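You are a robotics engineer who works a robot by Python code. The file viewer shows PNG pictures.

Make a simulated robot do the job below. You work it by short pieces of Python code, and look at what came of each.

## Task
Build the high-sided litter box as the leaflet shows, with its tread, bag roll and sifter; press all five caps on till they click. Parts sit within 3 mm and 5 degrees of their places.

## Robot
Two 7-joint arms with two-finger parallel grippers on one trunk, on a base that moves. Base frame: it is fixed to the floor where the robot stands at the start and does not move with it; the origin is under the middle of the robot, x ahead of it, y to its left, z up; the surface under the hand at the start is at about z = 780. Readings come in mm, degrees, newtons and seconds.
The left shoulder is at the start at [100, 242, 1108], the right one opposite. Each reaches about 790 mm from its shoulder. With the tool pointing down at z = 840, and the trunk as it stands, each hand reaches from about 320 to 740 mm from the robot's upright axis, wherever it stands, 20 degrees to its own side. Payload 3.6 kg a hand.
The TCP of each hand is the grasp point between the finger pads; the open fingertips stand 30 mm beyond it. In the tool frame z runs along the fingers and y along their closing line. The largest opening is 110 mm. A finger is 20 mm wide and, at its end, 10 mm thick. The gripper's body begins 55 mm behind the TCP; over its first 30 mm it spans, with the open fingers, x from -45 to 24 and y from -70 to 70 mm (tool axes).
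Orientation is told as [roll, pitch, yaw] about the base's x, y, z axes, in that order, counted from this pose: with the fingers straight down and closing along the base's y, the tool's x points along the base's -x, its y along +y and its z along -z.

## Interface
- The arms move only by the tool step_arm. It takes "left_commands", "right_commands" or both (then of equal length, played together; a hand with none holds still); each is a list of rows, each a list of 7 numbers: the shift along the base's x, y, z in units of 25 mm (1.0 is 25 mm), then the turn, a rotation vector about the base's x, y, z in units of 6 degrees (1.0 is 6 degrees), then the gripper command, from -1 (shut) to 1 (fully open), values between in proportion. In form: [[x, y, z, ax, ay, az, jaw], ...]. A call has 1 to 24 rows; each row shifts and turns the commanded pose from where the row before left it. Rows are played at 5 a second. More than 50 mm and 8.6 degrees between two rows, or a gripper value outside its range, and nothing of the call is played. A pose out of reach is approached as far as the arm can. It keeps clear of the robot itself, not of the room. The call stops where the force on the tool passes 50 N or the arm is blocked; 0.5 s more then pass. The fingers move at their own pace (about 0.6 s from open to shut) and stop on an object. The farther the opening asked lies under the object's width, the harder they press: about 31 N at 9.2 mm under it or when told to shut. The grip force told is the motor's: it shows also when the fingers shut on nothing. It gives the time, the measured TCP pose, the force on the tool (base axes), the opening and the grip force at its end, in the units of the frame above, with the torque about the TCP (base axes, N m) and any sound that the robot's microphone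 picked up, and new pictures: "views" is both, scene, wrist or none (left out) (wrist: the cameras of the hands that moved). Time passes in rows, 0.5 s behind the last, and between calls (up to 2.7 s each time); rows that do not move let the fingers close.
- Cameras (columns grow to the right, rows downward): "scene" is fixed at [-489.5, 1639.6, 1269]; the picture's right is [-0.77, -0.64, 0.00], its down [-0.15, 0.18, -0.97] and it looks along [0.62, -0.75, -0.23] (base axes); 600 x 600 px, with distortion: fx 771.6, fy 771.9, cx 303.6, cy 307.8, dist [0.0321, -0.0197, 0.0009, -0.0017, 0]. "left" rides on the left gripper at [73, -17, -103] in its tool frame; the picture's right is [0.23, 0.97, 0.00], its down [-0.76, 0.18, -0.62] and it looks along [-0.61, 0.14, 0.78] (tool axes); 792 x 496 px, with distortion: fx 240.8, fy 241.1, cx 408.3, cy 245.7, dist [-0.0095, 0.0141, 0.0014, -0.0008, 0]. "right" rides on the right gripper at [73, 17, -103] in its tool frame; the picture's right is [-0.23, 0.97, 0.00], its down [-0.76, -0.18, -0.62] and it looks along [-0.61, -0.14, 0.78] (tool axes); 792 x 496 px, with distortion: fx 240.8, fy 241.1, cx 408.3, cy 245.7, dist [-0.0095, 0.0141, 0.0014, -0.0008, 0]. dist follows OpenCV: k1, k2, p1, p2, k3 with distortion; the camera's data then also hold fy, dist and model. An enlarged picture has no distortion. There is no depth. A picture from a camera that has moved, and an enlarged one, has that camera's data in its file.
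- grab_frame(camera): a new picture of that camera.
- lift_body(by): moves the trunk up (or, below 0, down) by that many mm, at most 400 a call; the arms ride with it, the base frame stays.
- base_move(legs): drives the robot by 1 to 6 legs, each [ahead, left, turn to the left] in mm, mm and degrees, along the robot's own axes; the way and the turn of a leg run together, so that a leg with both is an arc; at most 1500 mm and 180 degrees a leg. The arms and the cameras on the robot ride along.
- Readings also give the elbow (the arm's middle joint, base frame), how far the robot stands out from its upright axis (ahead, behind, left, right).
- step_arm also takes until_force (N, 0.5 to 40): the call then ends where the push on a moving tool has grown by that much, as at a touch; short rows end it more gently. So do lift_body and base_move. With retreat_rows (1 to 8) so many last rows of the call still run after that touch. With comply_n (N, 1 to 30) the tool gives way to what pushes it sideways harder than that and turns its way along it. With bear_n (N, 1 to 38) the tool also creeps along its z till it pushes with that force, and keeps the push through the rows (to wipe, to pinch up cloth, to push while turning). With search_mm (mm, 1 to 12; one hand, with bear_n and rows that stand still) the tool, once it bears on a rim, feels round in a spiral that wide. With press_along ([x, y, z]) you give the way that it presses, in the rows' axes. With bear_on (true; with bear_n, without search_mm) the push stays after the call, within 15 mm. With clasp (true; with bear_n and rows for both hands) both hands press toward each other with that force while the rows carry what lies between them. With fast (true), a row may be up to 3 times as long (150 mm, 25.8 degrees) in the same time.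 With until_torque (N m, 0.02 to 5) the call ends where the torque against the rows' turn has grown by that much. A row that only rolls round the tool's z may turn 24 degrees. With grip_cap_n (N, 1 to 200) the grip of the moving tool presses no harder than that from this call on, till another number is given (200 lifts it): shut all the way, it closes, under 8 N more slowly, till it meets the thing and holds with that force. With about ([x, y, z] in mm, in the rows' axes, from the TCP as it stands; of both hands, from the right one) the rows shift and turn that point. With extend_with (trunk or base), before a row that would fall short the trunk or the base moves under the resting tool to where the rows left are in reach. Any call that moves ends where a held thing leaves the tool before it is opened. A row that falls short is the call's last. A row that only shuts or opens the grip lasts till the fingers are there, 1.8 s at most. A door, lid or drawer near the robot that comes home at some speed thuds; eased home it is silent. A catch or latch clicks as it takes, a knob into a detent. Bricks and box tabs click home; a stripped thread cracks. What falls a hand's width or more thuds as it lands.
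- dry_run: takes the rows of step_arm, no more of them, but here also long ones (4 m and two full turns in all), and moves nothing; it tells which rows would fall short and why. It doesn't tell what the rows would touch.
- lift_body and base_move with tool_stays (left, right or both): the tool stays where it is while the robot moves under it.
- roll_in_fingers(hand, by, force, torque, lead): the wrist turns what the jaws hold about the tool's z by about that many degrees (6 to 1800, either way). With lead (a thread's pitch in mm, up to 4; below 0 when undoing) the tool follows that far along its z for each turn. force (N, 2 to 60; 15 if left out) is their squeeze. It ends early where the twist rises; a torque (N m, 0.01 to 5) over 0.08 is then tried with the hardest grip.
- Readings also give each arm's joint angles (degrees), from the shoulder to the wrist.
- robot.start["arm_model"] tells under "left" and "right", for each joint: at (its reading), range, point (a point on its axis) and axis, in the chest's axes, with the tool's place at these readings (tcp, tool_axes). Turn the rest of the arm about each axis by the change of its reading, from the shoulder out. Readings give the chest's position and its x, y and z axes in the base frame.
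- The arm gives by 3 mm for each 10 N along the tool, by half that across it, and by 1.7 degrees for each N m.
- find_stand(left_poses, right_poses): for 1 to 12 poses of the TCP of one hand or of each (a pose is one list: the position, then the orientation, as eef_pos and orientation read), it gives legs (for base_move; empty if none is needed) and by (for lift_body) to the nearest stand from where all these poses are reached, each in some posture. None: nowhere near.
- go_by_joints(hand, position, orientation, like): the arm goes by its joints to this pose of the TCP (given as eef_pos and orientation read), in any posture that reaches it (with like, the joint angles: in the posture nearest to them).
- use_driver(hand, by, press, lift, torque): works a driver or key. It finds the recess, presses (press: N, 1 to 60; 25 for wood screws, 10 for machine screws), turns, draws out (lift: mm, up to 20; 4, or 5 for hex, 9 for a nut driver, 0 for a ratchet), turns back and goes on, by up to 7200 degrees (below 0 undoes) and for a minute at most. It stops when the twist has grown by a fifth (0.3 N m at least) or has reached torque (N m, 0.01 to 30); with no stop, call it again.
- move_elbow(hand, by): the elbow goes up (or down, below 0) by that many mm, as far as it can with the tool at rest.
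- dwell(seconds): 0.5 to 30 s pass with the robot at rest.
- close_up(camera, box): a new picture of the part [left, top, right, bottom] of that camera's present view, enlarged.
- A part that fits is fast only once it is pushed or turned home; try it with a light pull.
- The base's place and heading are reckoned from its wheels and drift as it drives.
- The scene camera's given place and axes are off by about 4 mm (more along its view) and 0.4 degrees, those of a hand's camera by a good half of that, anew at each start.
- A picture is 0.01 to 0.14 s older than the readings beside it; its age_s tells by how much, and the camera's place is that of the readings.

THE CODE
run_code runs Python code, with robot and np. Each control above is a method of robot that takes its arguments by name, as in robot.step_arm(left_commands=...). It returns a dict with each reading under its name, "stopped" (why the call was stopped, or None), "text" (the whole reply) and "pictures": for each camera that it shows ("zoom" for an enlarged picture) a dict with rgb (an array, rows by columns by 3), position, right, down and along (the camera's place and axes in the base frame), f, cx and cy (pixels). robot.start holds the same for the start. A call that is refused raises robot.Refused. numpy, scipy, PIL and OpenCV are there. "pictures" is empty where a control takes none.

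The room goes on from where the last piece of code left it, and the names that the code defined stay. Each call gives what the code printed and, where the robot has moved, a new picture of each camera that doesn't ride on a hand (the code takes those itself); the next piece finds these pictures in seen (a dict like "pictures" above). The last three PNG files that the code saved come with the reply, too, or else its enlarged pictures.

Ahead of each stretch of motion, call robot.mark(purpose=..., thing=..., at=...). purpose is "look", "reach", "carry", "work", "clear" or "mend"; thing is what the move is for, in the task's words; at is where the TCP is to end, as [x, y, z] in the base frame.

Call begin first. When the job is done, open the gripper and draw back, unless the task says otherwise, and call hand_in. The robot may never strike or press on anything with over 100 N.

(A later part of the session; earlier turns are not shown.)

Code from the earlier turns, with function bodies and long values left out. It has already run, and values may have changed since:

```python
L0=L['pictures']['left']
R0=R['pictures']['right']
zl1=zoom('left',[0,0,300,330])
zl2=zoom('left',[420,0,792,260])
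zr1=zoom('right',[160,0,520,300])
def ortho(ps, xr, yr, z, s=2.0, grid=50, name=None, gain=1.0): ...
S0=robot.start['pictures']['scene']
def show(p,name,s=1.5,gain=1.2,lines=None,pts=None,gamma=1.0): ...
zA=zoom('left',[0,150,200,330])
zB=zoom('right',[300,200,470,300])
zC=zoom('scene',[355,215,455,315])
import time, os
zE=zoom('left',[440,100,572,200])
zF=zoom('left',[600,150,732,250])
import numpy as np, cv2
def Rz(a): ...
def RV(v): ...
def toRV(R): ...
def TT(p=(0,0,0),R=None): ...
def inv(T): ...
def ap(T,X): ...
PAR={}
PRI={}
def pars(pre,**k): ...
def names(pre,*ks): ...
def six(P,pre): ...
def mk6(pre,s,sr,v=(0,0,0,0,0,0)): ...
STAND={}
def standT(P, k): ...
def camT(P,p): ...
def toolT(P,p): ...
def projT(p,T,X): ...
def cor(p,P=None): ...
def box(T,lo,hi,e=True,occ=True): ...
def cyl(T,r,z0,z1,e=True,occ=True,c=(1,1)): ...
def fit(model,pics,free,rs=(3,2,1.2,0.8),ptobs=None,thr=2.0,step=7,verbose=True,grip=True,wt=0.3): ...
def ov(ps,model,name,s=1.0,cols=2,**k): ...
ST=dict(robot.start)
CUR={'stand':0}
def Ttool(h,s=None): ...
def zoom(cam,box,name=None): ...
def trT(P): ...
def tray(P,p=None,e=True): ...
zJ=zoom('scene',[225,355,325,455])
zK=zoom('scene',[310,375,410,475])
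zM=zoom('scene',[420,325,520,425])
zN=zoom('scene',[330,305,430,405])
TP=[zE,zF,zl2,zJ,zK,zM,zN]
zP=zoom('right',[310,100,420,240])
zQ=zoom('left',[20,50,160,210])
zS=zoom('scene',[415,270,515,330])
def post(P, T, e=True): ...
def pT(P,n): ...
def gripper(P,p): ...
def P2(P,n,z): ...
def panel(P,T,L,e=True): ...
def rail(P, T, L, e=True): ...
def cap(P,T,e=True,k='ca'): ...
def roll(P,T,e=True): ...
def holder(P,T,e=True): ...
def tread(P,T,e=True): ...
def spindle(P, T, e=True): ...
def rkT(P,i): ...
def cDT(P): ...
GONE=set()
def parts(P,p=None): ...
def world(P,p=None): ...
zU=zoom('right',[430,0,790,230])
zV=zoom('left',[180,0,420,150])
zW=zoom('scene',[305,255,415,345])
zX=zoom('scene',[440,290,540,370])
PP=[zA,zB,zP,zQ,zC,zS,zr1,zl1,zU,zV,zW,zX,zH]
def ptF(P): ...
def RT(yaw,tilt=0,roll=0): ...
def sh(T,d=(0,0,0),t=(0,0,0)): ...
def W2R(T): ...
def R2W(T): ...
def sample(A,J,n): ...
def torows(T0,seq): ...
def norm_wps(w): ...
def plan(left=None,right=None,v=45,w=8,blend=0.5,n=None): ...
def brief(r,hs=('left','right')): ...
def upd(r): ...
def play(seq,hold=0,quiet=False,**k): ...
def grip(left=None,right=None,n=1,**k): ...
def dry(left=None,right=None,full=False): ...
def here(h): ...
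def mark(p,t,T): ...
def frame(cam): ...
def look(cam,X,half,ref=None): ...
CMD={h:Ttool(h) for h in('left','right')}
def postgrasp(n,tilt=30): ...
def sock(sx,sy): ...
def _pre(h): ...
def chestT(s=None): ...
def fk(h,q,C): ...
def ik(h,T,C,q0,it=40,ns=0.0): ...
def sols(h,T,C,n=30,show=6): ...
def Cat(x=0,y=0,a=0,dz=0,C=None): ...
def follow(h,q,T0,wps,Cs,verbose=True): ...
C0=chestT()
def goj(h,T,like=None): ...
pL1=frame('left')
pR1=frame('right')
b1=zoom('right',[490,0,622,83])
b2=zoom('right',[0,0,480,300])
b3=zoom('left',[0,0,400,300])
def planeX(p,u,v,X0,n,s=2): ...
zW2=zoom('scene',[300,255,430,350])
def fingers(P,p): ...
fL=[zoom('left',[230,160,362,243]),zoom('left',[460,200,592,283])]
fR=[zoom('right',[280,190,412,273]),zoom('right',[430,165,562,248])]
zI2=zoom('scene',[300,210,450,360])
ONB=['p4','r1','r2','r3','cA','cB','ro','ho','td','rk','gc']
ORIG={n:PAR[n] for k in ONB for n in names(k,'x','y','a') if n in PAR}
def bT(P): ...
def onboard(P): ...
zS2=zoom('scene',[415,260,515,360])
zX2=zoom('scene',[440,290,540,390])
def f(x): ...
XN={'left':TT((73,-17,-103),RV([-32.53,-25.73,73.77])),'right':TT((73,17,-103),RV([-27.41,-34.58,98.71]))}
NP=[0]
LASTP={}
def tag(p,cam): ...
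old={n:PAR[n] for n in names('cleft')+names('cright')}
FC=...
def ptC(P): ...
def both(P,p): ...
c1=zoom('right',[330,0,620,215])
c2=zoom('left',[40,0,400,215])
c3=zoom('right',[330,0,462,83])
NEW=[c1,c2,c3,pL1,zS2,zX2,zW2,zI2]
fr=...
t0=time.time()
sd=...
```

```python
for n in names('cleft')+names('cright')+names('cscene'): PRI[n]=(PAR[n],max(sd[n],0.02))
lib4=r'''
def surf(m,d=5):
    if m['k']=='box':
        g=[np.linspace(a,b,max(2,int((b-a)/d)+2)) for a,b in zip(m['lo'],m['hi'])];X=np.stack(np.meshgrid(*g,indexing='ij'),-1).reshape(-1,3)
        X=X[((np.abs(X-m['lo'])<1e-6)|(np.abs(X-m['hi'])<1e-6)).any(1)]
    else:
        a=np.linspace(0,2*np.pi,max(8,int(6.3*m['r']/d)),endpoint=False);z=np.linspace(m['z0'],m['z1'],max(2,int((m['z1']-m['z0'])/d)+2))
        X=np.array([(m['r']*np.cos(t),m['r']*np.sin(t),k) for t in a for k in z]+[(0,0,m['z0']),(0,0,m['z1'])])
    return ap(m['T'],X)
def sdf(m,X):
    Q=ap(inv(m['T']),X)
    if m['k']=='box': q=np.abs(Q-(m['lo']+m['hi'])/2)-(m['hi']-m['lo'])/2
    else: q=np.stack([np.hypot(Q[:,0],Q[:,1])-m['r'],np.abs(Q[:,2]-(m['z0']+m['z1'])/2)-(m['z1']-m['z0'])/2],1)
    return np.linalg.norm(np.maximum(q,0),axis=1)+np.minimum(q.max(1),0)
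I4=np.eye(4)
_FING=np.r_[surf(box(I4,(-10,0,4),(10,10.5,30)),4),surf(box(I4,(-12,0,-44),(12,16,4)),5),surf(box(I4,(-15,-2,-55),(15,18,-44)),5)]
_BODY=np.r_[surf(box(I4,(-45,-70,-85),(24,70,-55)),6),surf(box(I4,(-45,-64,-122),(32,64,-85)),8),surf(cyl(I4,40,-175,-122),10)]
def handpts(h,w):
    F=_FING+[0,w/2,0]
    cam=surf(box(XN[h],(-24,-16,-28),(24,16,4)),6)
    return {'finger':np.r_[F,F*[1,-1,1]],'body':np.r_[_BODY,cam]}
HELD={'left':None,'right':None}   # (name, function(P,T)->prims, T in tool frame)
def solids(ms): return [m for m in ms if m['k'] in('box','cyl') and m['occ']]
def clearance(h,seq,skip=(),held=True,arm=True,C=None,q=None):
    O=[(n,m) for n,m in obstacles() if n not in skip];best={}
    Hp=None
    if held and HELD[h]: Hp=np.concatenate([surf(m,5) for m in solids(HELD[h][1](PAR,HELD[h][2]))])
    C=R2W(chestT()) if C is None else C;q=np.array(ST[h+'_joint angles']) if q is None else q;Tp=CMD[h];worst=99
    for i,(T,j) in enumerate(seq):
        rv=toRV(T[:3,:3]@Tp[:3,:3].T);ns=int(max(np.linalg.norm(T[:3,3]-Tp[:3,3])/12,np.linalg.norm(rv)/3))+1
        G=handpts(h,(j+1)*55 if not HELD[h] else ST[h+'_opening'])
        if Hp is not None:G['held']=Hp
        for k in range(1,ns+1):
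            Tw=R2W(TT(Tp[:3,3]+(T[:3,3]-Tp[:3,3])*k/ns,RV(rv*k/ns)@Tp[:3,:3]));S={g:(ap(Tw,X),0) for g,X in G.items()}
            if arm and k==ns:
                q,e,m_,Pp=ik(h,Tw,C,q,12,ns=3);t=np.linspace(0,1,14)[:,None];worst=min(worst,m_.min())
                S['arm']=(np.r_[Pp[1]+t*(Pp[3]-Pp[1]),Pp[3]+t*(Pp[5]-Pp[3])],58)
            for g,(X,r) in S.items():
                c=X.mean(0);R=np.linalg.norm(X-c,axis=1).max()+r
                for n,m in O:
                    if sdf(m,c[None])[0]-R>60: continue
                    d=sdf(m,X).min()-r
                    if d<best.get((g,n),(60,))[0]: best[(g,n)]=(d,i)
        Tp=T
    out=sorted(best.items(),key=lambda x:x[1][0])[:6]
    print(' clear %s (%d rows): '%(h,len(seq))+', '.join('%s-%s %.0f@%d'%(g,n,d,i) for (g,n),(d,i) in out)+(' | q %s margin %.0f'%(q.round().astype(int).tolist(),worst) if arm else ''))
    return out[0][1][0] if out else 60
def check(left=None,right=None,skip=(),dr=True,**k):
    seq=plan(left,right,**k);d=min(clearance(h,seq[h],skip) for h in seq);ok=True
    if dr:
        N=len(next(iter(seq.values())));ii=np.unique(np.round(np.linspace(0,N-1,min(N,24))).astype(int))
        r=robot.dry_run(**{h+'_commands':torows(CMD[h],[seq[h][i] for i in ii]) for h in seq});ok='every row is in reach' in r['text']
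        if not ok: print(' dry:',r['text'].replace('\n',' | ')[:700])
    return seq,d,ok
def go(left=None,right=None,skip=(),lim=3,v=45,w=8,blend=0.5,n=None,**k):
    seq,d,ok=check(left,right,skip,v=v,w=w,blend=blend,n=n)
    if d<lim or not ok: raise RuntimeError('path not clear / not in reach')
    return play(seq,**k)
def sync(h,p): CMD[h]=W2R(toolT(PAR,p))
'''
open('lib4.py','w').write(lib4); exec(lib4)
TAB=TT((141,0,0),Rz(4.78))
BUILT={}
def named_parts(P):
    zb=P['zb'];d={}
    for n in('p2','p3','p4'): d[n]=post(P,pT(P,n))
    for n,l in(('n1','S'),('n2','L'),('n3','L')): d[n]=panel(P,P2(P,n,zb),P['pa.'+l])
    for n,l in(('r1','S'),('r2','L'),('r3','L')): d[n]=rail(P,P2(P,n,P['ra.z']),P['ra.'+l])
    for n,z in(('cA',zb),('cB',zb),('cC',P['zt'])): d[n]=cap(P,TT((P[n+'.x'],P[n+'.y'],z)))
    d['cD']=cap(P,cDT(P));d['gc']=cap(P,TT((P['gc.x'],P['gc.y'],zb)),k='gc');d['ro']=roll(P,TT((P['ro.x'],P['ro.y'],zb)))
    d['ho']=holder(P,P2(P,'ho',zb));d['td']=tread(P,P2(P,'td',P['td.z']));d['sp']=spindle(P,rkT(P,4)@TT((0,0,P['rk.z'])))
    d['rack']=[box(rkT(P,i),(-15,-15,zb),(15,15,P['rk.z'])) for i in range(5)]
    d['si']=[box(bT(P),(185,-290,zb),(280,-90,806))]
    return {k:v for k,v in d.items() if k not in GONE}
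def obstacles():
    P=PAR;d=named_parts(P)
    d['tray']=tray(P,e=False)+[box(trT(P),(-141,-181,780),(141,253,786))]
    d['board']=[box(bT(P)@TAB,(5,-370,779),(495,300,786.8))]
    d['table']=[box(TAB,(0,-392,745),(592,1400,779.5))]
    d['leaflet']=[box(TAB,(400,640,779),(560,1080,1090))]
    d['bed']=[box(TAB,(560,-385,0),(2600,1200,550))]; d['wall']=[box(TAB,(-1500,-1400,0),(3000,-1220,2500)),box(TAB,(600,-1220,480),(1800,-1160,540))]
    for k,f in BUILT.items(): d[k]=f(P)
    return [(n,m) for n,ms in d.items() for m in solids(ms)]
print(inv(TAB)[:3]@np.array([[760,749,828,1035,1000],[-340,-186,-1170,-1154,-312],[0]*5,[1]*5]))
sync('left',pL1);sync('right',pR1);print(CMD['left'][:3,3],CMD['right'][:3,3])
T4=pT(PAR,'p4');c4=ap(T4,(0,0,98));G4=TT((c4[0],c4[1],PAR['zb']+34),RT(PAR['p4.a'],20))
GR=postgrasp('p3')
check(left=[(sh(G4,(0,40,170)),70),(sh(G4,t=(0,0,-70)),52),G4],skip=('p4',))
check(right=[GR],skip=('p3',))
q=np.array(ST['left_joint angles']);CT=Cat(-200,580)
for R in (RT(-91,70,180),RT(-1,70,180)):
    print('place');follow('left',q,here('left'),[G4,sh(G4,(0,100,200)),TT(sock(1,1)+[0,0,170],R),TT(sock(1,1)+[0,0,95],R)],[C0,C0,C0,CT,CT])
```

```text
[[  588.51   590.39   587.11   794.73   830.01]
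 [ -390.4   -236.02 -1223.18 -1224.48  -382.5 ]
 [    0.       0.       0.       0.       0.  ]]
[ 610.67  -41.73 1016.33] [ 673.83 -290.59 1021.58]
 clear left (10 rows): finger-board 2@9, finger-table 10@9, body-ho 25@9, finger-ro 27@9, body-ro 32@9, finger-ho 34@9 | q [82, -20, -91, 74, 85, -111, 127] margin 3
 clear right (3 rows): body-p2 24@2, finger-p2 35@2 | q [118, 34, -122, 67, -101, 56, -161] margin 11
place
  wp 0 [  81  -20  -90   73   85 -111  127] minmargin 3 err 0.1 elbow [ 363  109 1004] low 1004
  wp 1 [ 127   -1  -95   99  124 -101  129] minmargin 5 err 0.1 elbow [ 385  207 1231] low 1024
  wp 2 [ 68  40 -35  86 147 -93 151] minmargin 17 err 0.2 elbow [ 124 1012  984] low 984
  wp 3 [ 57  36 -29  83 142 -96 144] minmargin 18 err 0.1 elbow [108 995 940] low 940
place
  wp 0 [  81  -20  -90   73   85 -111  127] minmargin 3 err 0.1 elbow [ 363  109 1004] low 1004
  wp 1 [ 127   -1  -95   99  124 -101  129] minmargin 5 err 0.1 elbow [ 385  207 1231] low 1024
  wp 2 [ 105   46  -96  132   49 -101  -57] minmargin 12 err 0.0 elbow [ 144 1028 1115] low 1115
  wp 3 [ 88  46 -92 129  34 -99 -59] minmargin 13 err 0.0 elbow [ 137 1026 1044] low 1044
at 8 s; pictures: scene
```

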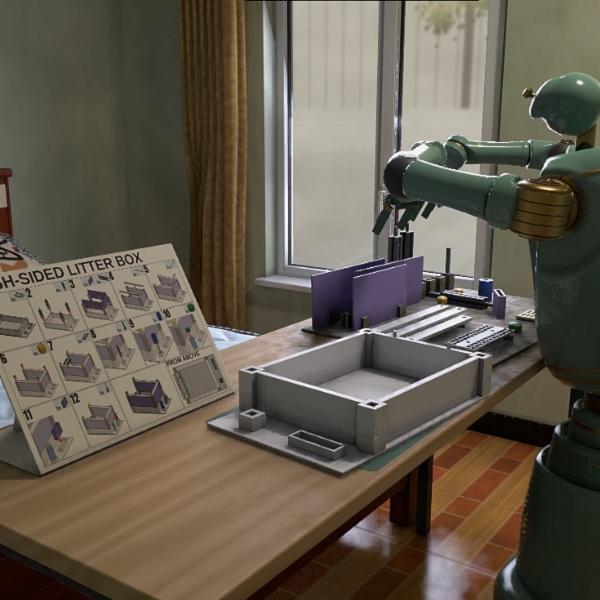

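```python
mark('reach','corner post',GR)
P4=sh(G4,t=(0,0,-75))
go(left=[(sh(G4,(10,60,185)),70),(P4,54)],right=[(GR,50)],skip=('p3',))
pR=frame('right');pL=frame('left')
for h,p in(('right',pR),('left',pL)): print(h,toolT(PAR,p)[:3,3]-here(h)[:3,3],toRV(toolT(PAR,p)[:3,:3]@here(h)[:3,:3].T))
d1=look('left',c4+[30,0,0],90,pL)
fit(world,[d1,pL],names('p4'),rs=(2,1)); 
d2=zoom('right',[270,0,620,220])
ov([d1,d2,pL,pR],world,'a.png',1.0)
```

```text
clear left (9 rows): finger-ho 40@8, finger-ro 42@8, finger-p4 45@8 | q [97, -20, -92, 82, 102, -113, 137] margin 3
 clear right (9 rows): body-p2 24@8, finger-p2 42@4 | q [118, 34, -122, 67, -100, 56, -161] margin 11
t 10.5 stop None
 L pos [412.3, -182.0, 892.6] ori [0.0, -20.4, -2.1] F [0.0, -0.8, -0.2] M [0.03, -0.01, -0.03] open 54.2 grip 0.1 elbow [381, 100, 1117]
 R pos [721.5, -288.5, 930.4] ori [0.2, -29.8, 1.7] F [-0.5, -0.2, 0.7] M [-0.01, 0.08, 0.0] open 50.5 grip 0.1 elbow [366, -411, 1124]
  left joints allow a turn about the tool's z of: [310.0, -40.0] | right joints allow a turn about the tool's z of: [360.0, -10.0]
right [-1.26  1.33 -2.22] [0.29 0.17 0.2 ]
left [-0.78 -1.68  0.95] [-0.11 -0.23  0.15]
  p4.x 539.00(0.18), p4.y -187.12(0.14), p4.a -2.02(0.08)
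  med|res| mm: ['0.35/976/1334', '0.70/943/1112']
at 11 s; pictures: scene, a.png
```

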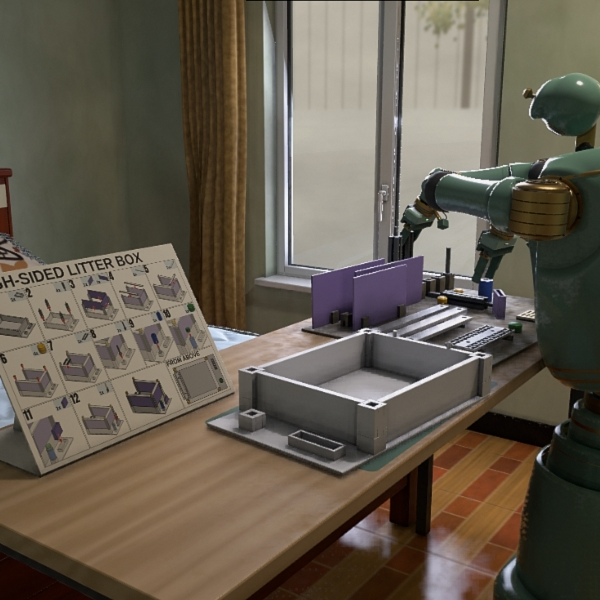

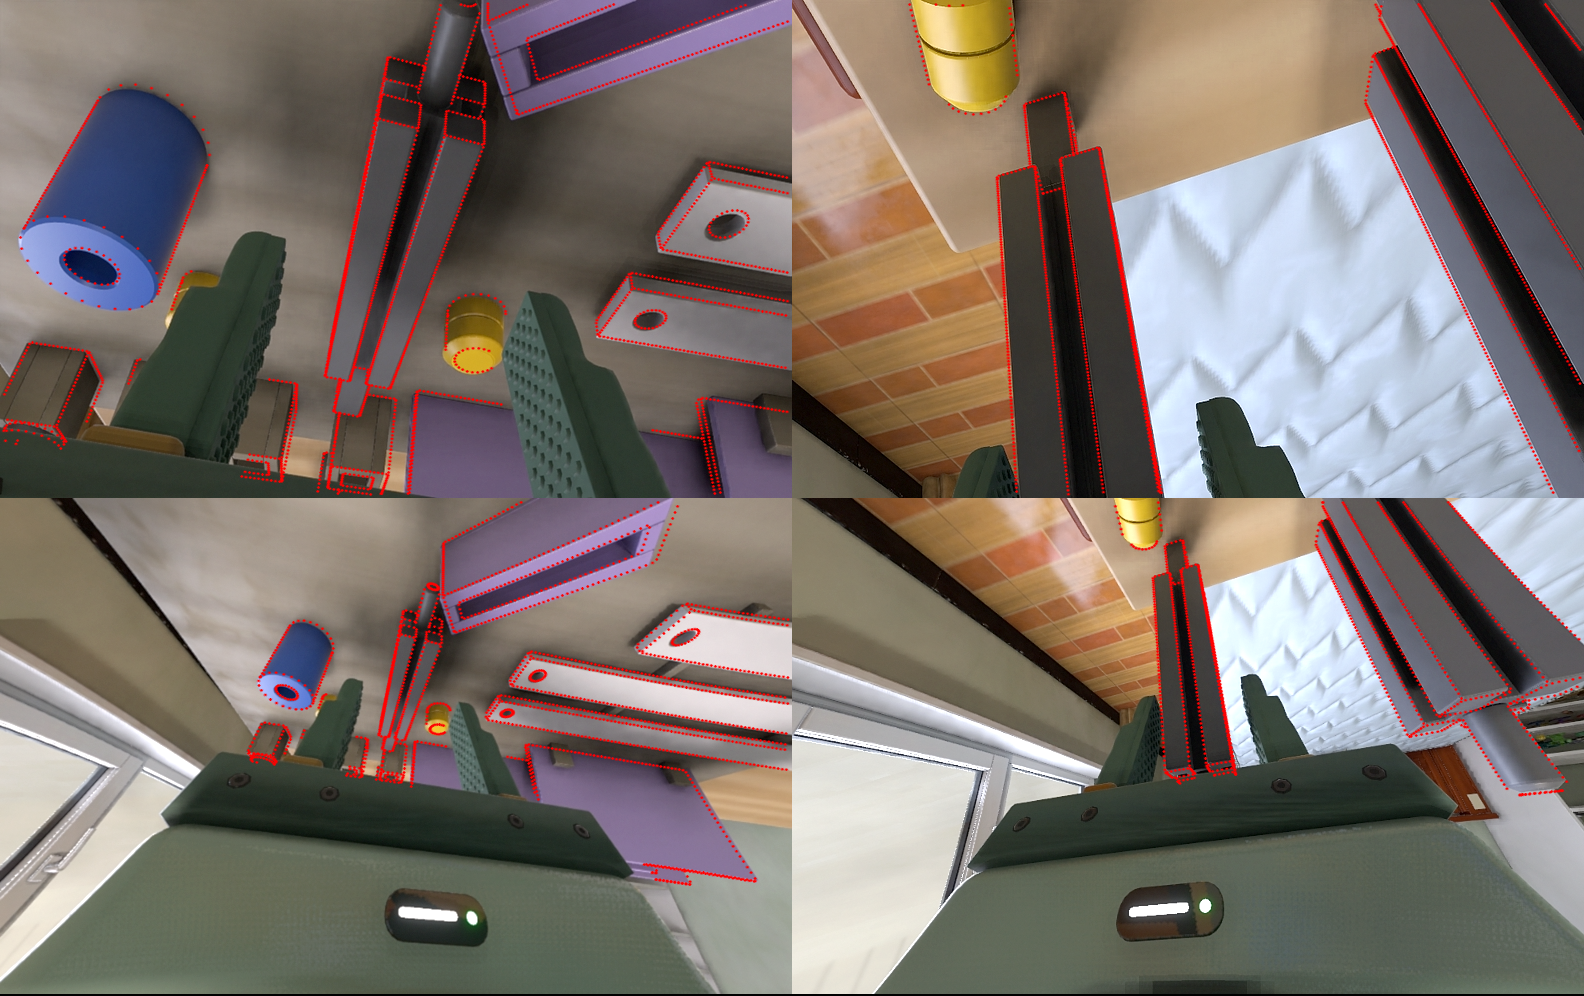

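```python
def loc(ps,extra=(),model=None,rs=(2,1.2,0.8),v=True):
    ids=sorted({p['pid'] for p in ps if p['cam']!='scene'})
    fit(model or world,ps,sum([names(k) for k in ids],[])+list(extra),rs=rs,verbose=v,step=9)
    for p in ps:
        if p['cam']!='scene': sync(p['cam'],p)
loc([d1,pL],names('p4'));loc([d2,pR],names('p3'))
T4=pT(PAR,'p4');c4=ap(T4,(0,0,98));G4=TT((c4[0],c4[1],PAR['zb']+34.5),RT(PAR['p4.a'],20));GR=postgrasp('p3')
mark('reach','corner post',G4)
go(left=[sh(G4,t=(0,0,-15)),(G4,48)],right=[(GR,42)],skip=('p3','p4'),lim=1,v=25)
grip(0,0,n=3)
```

```text
k6.x 1.38(0.10), k6.y 0.85(0.11), k6.z 0.01(0.15), k6.rx -0.01(0.04), k6.ry -0.08(0.05), k6.rz 0.05(0.03), p4.x 537.56(0.21), p4.y -186.91(0.15), p4.a -2.32(0.09)
  med|res| mm: ['0.18/909/1081', '0.31/851/905']
  k5.x -0.01(0.17), k5.y -0.65(0.14), k5.z -0.85(0.17), k5.rx -0.02(0.06), k5.ry -0.00(0.06), k5.rz -0.03(0.07), p3.x 723.45(0.28), p3.y -289.60(0.14), p3.a 1.56(0.28)
  med|res| mm: ['0.12/679/682', '0.19/500/520']
 clear left (5 rows): finger-board 3@4, finger-table 10@4, body-ho 25@4, finger-ro 28@2, body-ro 33@4, finger-ho 34@4 | q [82, -19, -90, 74, 86, -112, 127] margin 3
 clear right (5 rows): body-p2 23@0, finger-p2 43@0 | q [119, 34, -122, 68, -101, 56, -160] margin 10
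t 12.2 stop None
 L pos [440.5, -181.3, 821.7] ori [0.2, -20.0, -2.4] F [0.3, -0.2, 1.1] M [0.01, -0.01, 0.0] open 48.1 grip 0.0 elbow [376, 102, 1066]
 R pos [724.7, -291.9, 929.1] ori [-0.3, -30.0, 1.5] F [0.3, 0.8, 0.4] M [-0.03, 0.01, 0.02] open 41.9 grip 0.0 elbow [367, -410, 1124]
  left joints allow a turn about the tool's z of: [290.0, -40.0] | right joints allow a turn about the tool's z of: [360.0, -10.0]
t 13.5 stop None
 L pos [440.3, -181.8, 822.0] ori [0.2, -20.0, -2.3] F [-0.3, 0.1, 1.1] M [-0.01, 0.08, 0.0] open 29.5 grip 30.7 elbow [377, 102, 1066]
 R pos [724.8, -291.8, 929.2] ori [-0.4, -29.9, 1.6] F [-0.4, 0.1, -0.7] M [0.02, 0.0, 0.02] open 29.7 grip 30.9 elbow [367, -410, 1124]
  left joints allow a turn about the tool's z of: [290.0, -40.0] | right joints allow a turn about the tool's z of: [360.0, -10.0]
at 14 s; pictures: scene
```

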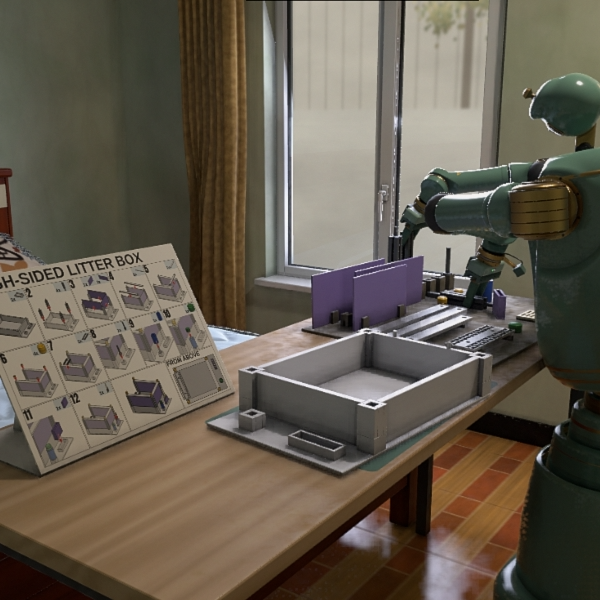

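```python
def hold(h,name,fn,Tw):
    X=inv(here(h))@Tw; HELD[h]=(name,fn,X); GONE.add(name); mk6('h'+h,2.0,1.5); PRI['h'+h+'.y']=(0,0.7)
def heldT(P,h,Tt): return Tt@six(P,'h'+h)@HELD[h][2]
hold('left','p4',post,T4);hold('right','p3',post,pT(PAR,'p3'))
def tool_for(h,Tobj): return Tobj@inv(six(PAR,'h'+h)@HELD[h][2])
def sockT(sx,sy,dz=0,k=0): return TT(sock(sx,sy)+[0,0,dz],Rz(PAR['tr.a']+90*k))
for k in range(4): print(k,tool_for('left',sockT(1,1,0,k))[:3,2])
B=np.array([-200+6.7,580+1.3,0])
CL=sh(tool_for('left',sockT(1,1,165,1)),-B);CR=sh(tool_for('right',sockT(1,-1,160,0)),-B);print(CL[:3,3],CR[:3,3])
L_=here('left');R_=here('right')
seq,d,ok=check(left=[sh(L_,(0,0,60)),sh(L_,(-10,30,170)),TT((470,0,1110),RV(0.3*toRV(CL[:3,:3]@L_[:3,:3].T))@L_[:3,:3]),CL],right=[sh(R_,(0,0,60)),sh(R_,(-30,0,170)),CR],blend=0.6)
```

```text
0 [-0.94  0.02 -0.34]
1 [-0.02 -0.94 -0.34]
2 [ 0.94 -0.02 -0.34]
3 [ 0.02  0.94 -0.34]
[ 566.66  178.94 1121.71] [ 560.62 -170.66 1126.58]
 clear left (21 rows): held-ho 4@1, held-board 12@0, held-n2 13@3, held-rack 14@0, finger-board 15@0, held-cA 18@0 | q [81, 43, -38, 83, 156, -98, 160] margin 3
 clear right (21 rows): held-table 9@0, held-cD 10@0, body-p2 28@0, held-p2 48@13, held-board 53@0, finger-p2 55@0 | q [143, 38, -108, 104, -112, 93, -142] margin 2
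at 14 s; pictures: scene
```

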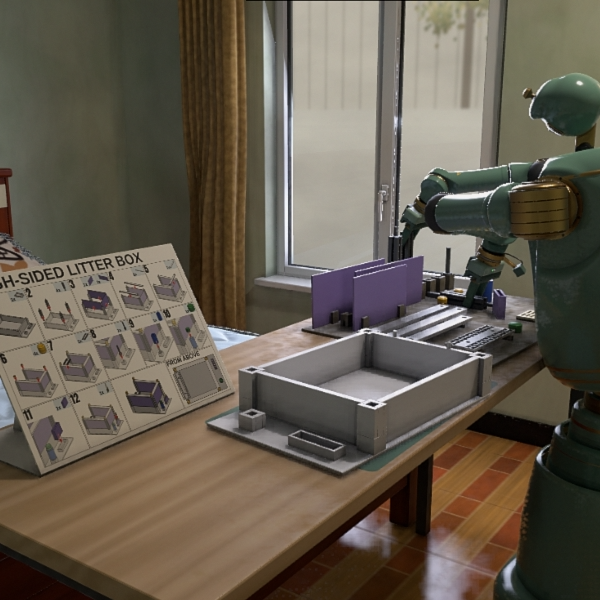

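```python
mark('carry','corner post',sh(CL,B))
go(left=[sh(L_,(3,-3,35)),sh(L_,(3,-3,85)),sh(L_,(-10,30,190)),TT((470,0,1110),RV(0.3*toRV(CL[:3,:3]@L_[:3,:3].T))@L_[:3,:3]),CL],right=[sh(R_,(0,0,60)),sh(R_,(-30,0,170)),CR],blend=0.6)
def drive(legs,**k):
    b0=ST['robot x, y, heading'];Told=standT(PAR,CUR['stand']);C_=chestT()
    r=robot.base_move(legs=[[float(x) for x in l] for l in legs],**k);upd(r);b1=ST['robot x, y, heading']
    CUR['stand']+=1;k_=CUR['stand'];STAND[k_]=(b1[0],b1[1])
    c=np.array([b1[0],b1[1],0.]);d=ap(Told,c)-c;a0=np.degrees(np.arctan2(Told[1,0],Told[0,0]))
    pars('st%d'%k_,x=(d[0],10),y=(d[1],10),a=(a0,1.5))
    for h in CMD: CMD[h]=Ttool(h)
    brief(r);print(' base',b1,'stands out',ST['stands out']);return r
def base_now():
    b=ST['robot x, y, heading'];return standT(PAR,CUR['stand'])@TT((b[0],b[1],0),Rz(b[2]))
def legs_to(*goals):
    T=base_now();out=[]
    for x,y,a in goals:
        G=TT((x,y,0),Rz(a));D=inv(T)@G;da=np.degrees(np.arctan2(D[1,0],D[0,0]));out.append([D[0,3],D[1,3],da]);T=G
    return out
pL=frame('left');pR=frame('right');ov([pL,pR],None,'a.png',1.0)
```

```text
clear left (21 rows): held-ho 7@0, held-rack 12@1, held-board 12@0, finger-board 15@0, held-cA 19@0, held-table 19@0 | q [81, 43, -38, 83, 156, -98, 160] margin 3
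 clear right (21 rows): held-table 9@0, held-cD 10@0, body-p2 28@0, held-p2 48@13, held-board 53@0, finger-p2 55@0 | q [143, 38, -108, 104, -112, 93, -142] margin 2
t 18.3 stop None
 L pos [567.0, 178.9, 1122.4] ori [-0.8, 70.1, 88.1] F [0.1, 0.2, -0.6] M [-0.01, 0.03, 0.01] open 29.5 grip 31.0 elbow [324, 461, 1078]
 R pos [560.9, -171.5, 1125.7] ori [-0.1, -30.2, -1.3] F [0.2, 0.6, -1.2] M [-0.01, 0.0, 0.0] open 29.7 grip 30.6 elbow [319, -415, 1250]
  left joints allow a turn about the tool's z of: [360.0, -20.0] | right joints allow a turn about the tool's z of: [340.0, -30.0]
at 18 s; pictures: scene, a.png
```

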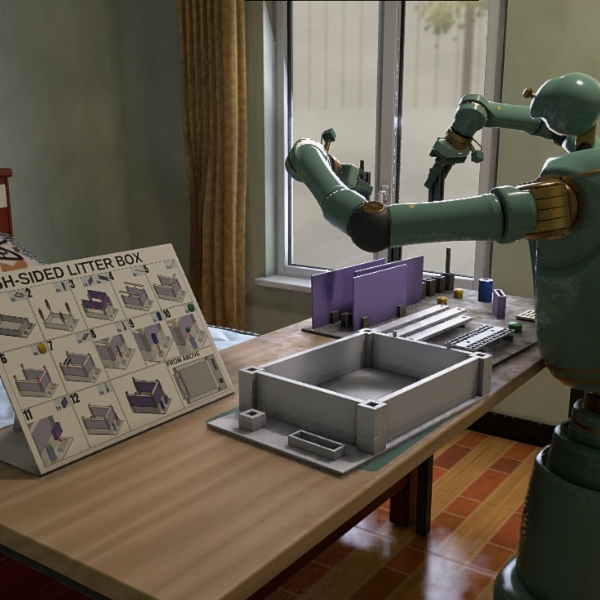

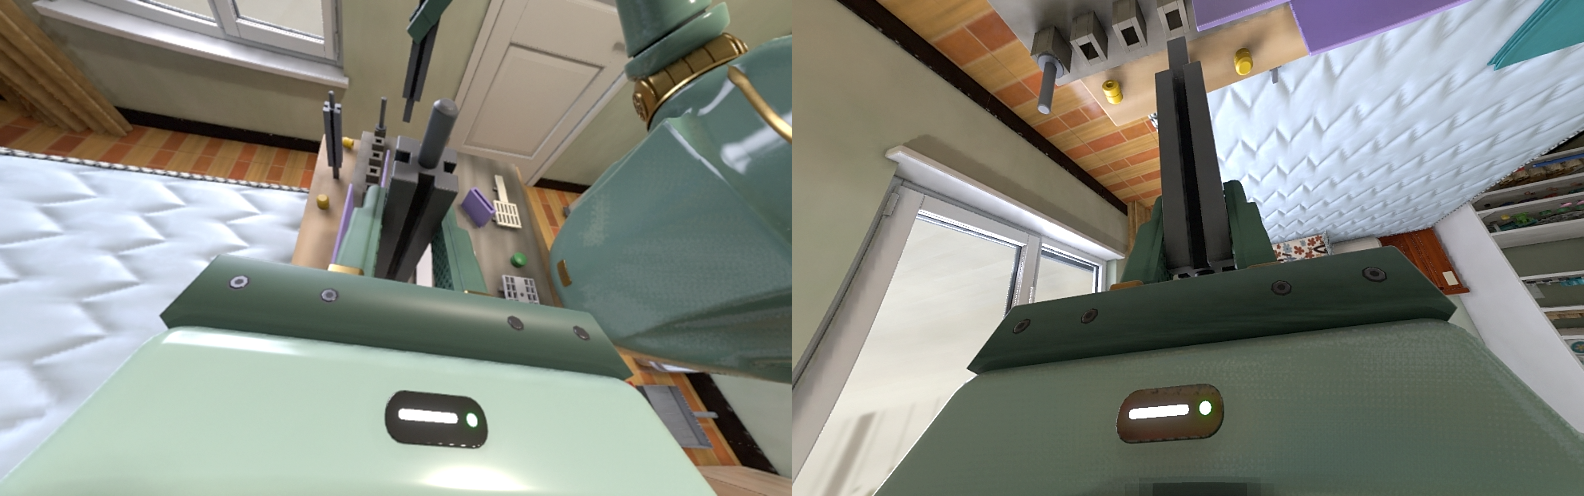

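```python
e1=zoom('left',[460,150,592,290]);e2=zoom('left',[560,300,792,496]);e3=zoom('right',[420,40,552,123]);pL2=pL;pR2=pR
show(e1,'a.png',1.6);
ov([e2,e3],None,'b.png',1.0)
ortho([cor(pL)],(-2000,600),(-1500,1500),0,s=0.3,grid=250,name='c.png',gain=1.3);
```

```text
at 18 s; pictures: a.png, b.png, c.png
```

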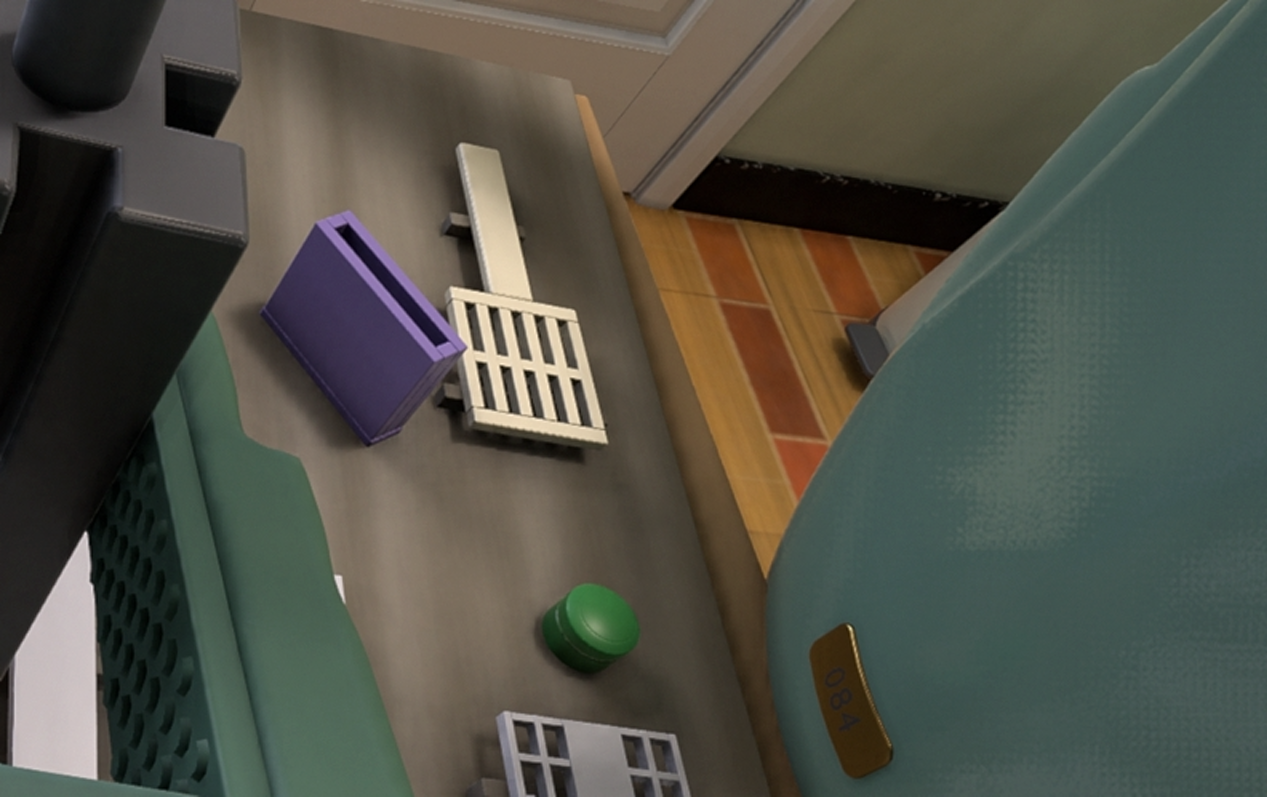

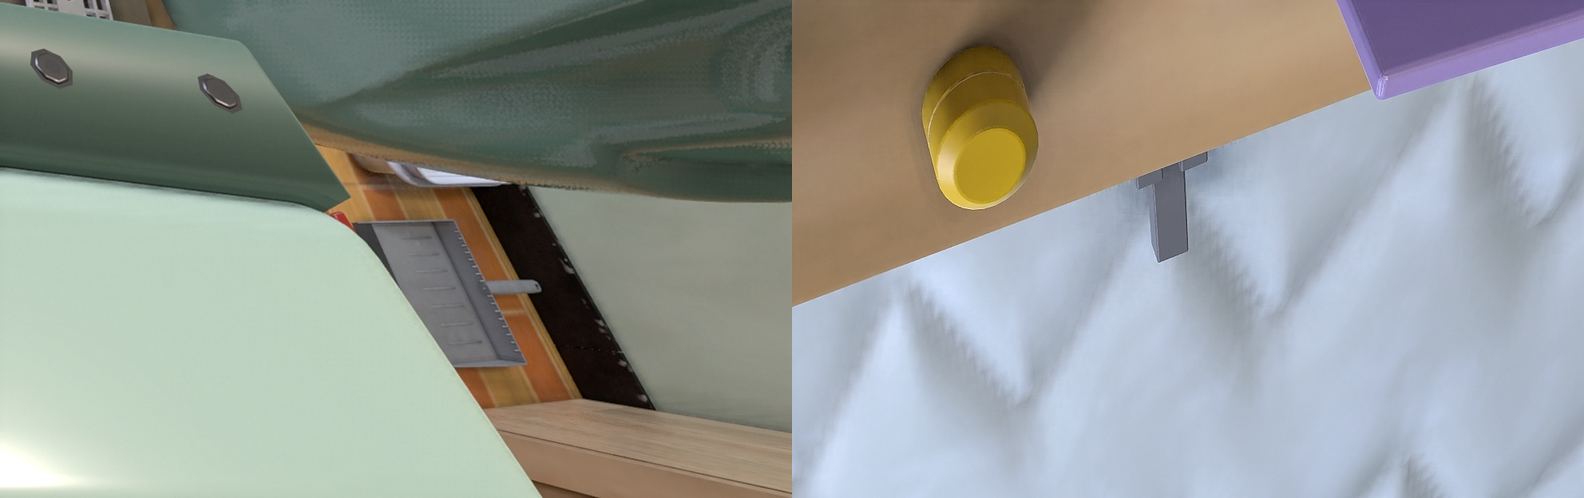

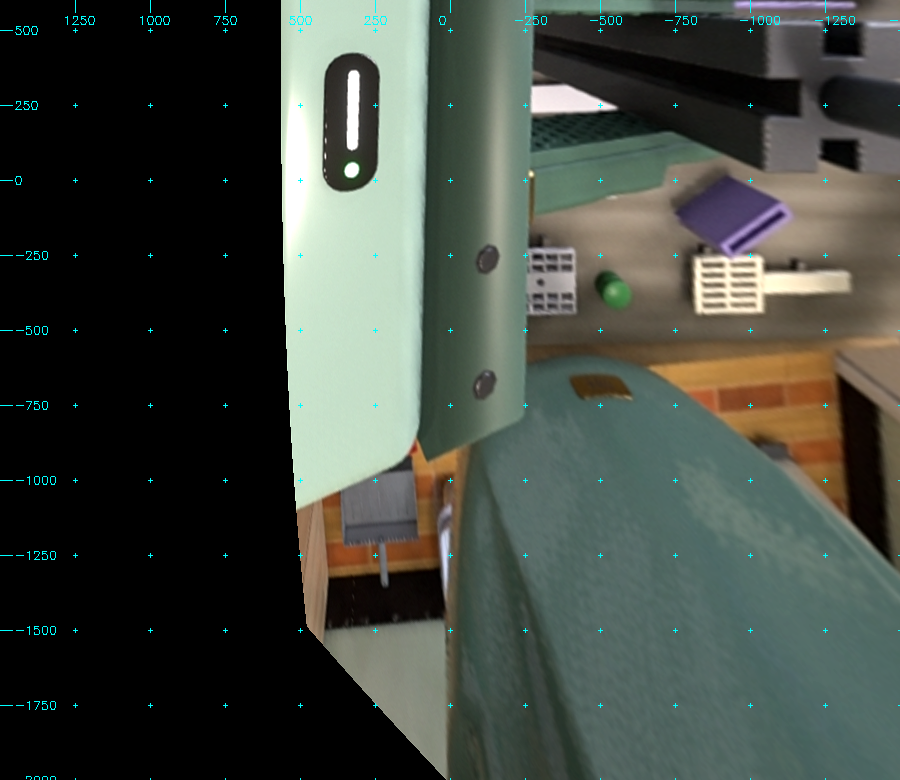

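```python
drive(legs_to((-200,580,0)))
pL=frame('left');pR=frame('right')
def handprims(P,p,h,e=True):
    if not HELD[h]: return []
    Tt=toolT(P,p) if p['cam']==h else (toolT(P,p['see'][h]) if h in p.get('see',{}) else None)
    if Tt is None: return []
    return HELD[h][1](P,heldT(P,h,Tt),e)
def built(P): return sum([f(P) for f in BUILT.values()],[])
def scene(P,p):
    m=parts(P,p)+tray(P,p)+built(P)+handprims(P,p,'left')+handprims(P,p,'right')
    for h,q in p.get('see',{}).items():
        if h!=p['cam']: m+=gripper(P,q)
    return m
def link(ps,**see):
    for p in ps: p['see']=see
    return ps
s1=zoom('scene',[190,170,450,430])
link([pL,pR,s1],left=pL,right=pR)
ov([pL,pR],scene,'a.png',1.0);ov(s1,scene,'b.png',1.8)
```

```text
t 22.7 stop None
 L pos [371.3, 777.8, 1121.8] ori [-0.8, 69.9, 88.5] F [0.8, 0.0, -0.3] M [0.03, 0.02, -0.01] open 29.5 grip 31.2 elbow [124, 1058, 1078]
 R pos [369.2, 427.9, 1125.1] ori [-0.1, -30.2, -0.6] F [-0.4, -0.5, 0.1] M [-0.03, 0.0, 0.02] open 29.7 grip 31.2 elbow [127, 181, 1254]
 base [-190.5, 591.7, 1.1] stands out [630.0, 312.0, 535.0, 483.0]
at 23 s; pictures: scene, a.png, b.png
```

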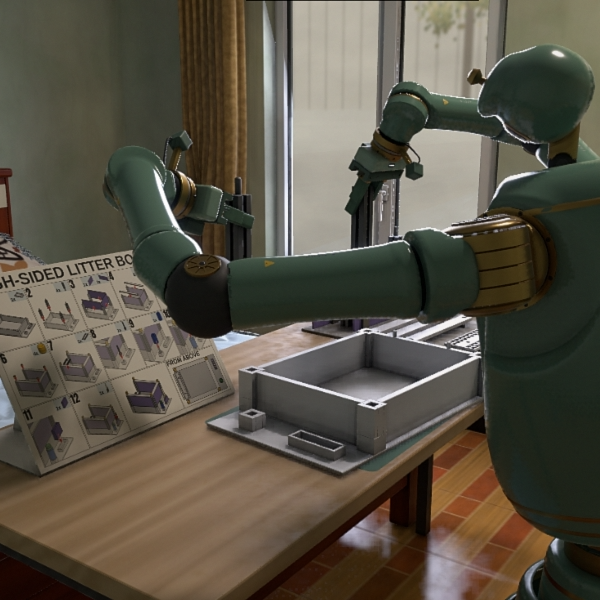

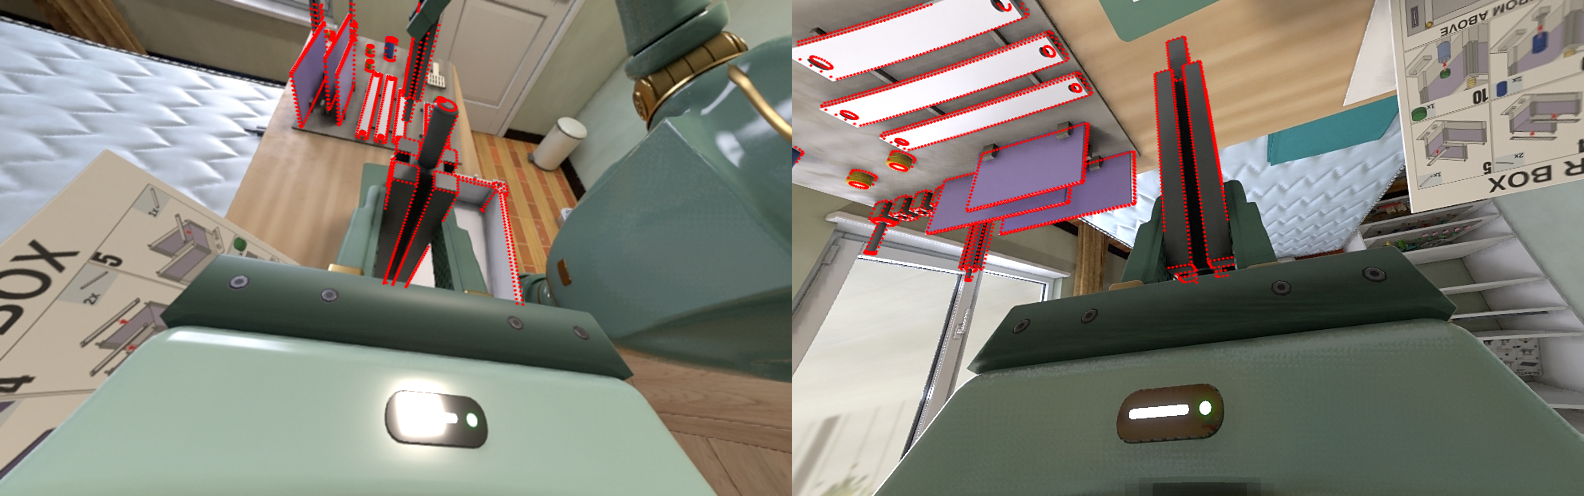

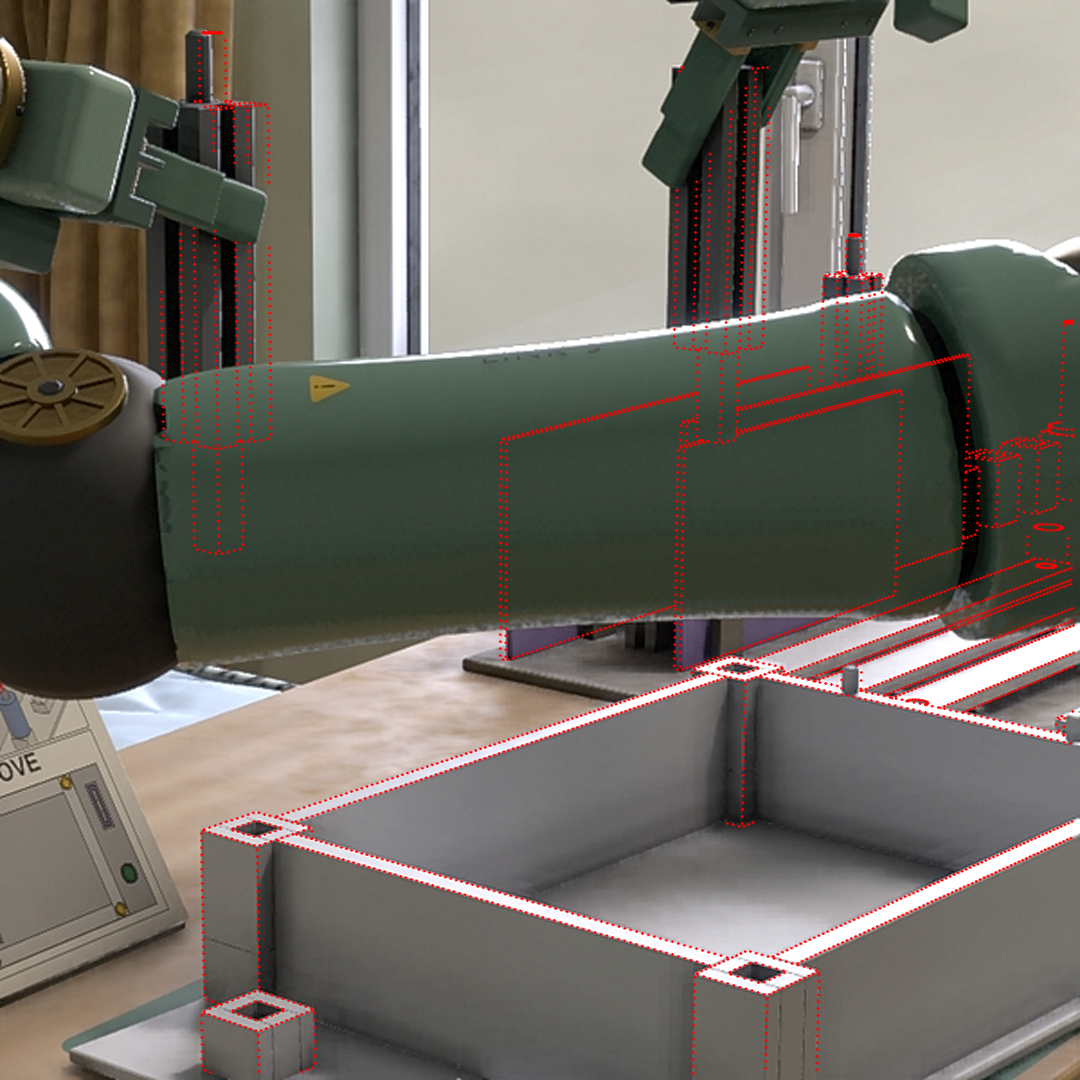

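```python
def hpar(h): return names('h'+h)
def stp(): return names('st%d'%CUR['stand'])
r1_=zoom('right',[20,0,360,230]); r2_=zoom('right',[300,20,500,290]); l1=zoom('left',[280,0,540,200]); l2=zoom('left',[340,90,520,290])
link([r1_,r2_,l1,l2],left=pL,right=pR)
fit(scene,[pR,pL],stp(),rs=(8,5,3),step=9)
fit(scene,[r1_,r2_,l1,l2],stp()+hpar('left')+hpar('right')+names(pL['pid'])+names(pR['pid']),rs=(3,2,1.2,0.8),step=9)
ov([r1_,r2_,l1,l2],scene,'a.png',1.0)
for h,p in(('left',pL),('right',pR)):
    T=heldT(PAR,h,toolT(PAR,p));print(h,ap(T,(0,0,-44)),T[:3,2],T[:3,0])
```

```text
st1.x 1.07(0.31), st1.y 8.48(0.47), st1.a -0.18(0.03)
  med|res| mm: ['0.41/963/987', '1.98/848/914']
  st1.x 0.22(0.52), st1.y 9.62(0.82), st1.a -0.23(0.07), hleft.x 0.39(0.14), hleft.y 0.15(0.13), hleft.z 1.10(0.42), hleft.rx -0.36(0.33), hleft.ry -0.40(0.46), hleft.rz 0.39(0.16), hright.x -0.14(0.25), hright.y -0.11(0.12), hright.z -0.86(0.36), hright.rx -0.02(0.16), hright.ry 0.08(0.14), hright.rz 0.27(0.27), k9.x 0.26(0.36), k9.y 0.37(0.48), k9.z -0.60(0.46), k9.rx -0.07(0.06), k9.ry -0.02(0.03), k9.rz -0.02(0.05), k10.x -0.91(0.44), k10.y -0.44(0.46), k10.z -0.83(0.34), k10.rx -0.06(0.04), k10.ry -0.10(0.05), k10.rz 0.05(0.06)
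  med|res| mm: ['0.14/1259/1325', '0.16/778/838', '0.31/1432/1518', '0.30/847/938']
left [374.   766.99 979.26] [-0.01 -0.01  1.  ] [0.02 1.   0.01]
right [370.25 435.31 975.28] [-0. -0.  1.] [ 1.   -0.02  0.  ]
at 23 s; pictures: a.png
```

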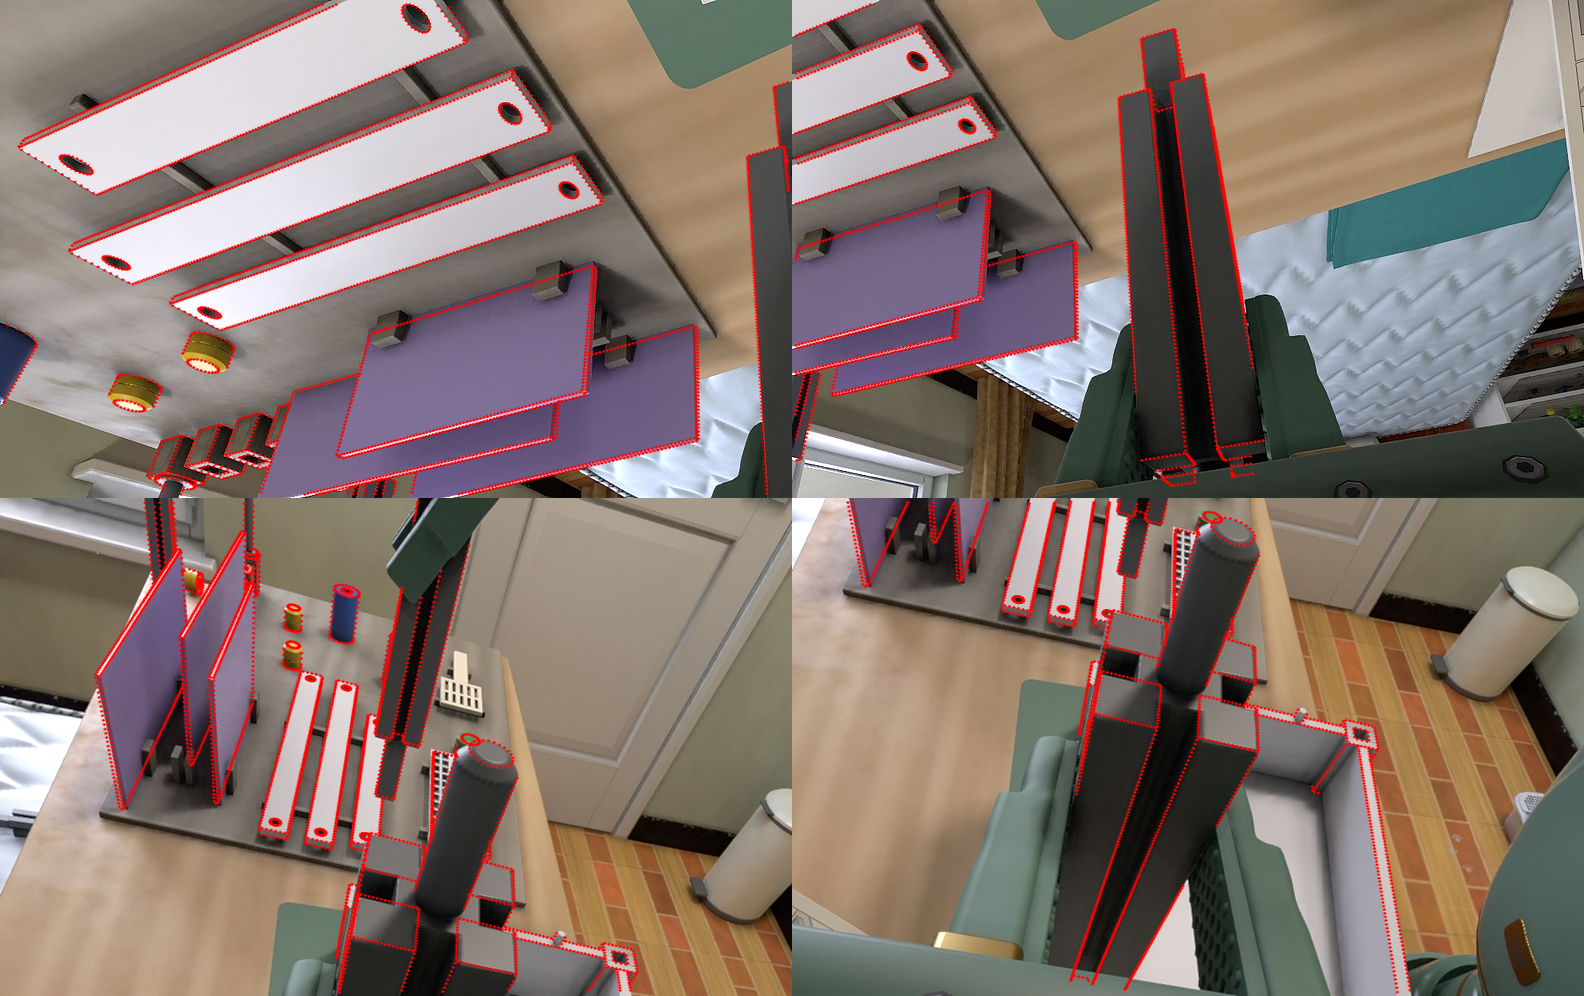

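```python
sync('left',pL);sync('right',pR)
TL=po['tl'] if False else PAR['po.tl']
HL=tool_for('left',sockT(1,1,TL+6,1));HR=tool_for('right',sockT(1,-1,TL+6,0))
mark('carry','corner post',sh(HR,(0,0,-50)))
go(left=[sh(HL,(0,0,40)),HL],right=[sh(HR,(0,0,40)),HR],v=35)
def snap():
    global pL,pR
    pL=frame('left');pR=frame('right');link([pL,pR],left=pL,right=pR);return pL,pR
def lk(cam,X,half):
    p=look(cam,X,half,{'left':pL,'right':pR,'scene':S0}[cam]);p['see']=dict(left=pL,right=pR);return p
snap()
sA=lk('scene',sock(1,1)+[0,0,40],80);sB=lk('scene',sock(1,-1)+[0,0,40],80);r1_=lk('right',sock(1,-1)+[0,0,10],40);r2_=zoom('right',[300,0,500,290]);l1=zoom('left',[300,90,560,300]);link([r2_,l1],left=pL,right=pR)
ov([sA,sB,r1_,l1],scene,'a.png',1.0)
```

```text
clear left (5 rows): held-tray 6@4, body-leaflet 25@0, arm-leaflet 30@3 | q [65, 38, -34, 85, 146, -93, 149] margin 8
 clear right (5 rows): held-tray 5@4 | q [130, 45, -109, 114, -126, 86, -132] margin 30
t 24.2 stop None
 L pos [370.5, 753.2, 1005.3] ori [0.6, 70.4, 90.4] F [0.4, 0.1, -0.7] M [0.0, -0.01, -0.03] open 29.5 grip 31.3 elbow [111, 1053, 1020]
 R pos [367.8, 404.5, 1014.1] ori [-0.5, -29.9, -0.4] F [-0.3, 0.3, 0.1] M [0.02, 0.0, 0.04] open 29.6 grip 31.3 elbow [134, 153, 1196]
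  left joints allow a turn about the tool's z of: [360.0, -40.0] | right joints allow a turn about the tool's z of: [330.0, -50.0]
at 24 s; pictures: scene, a.png
```

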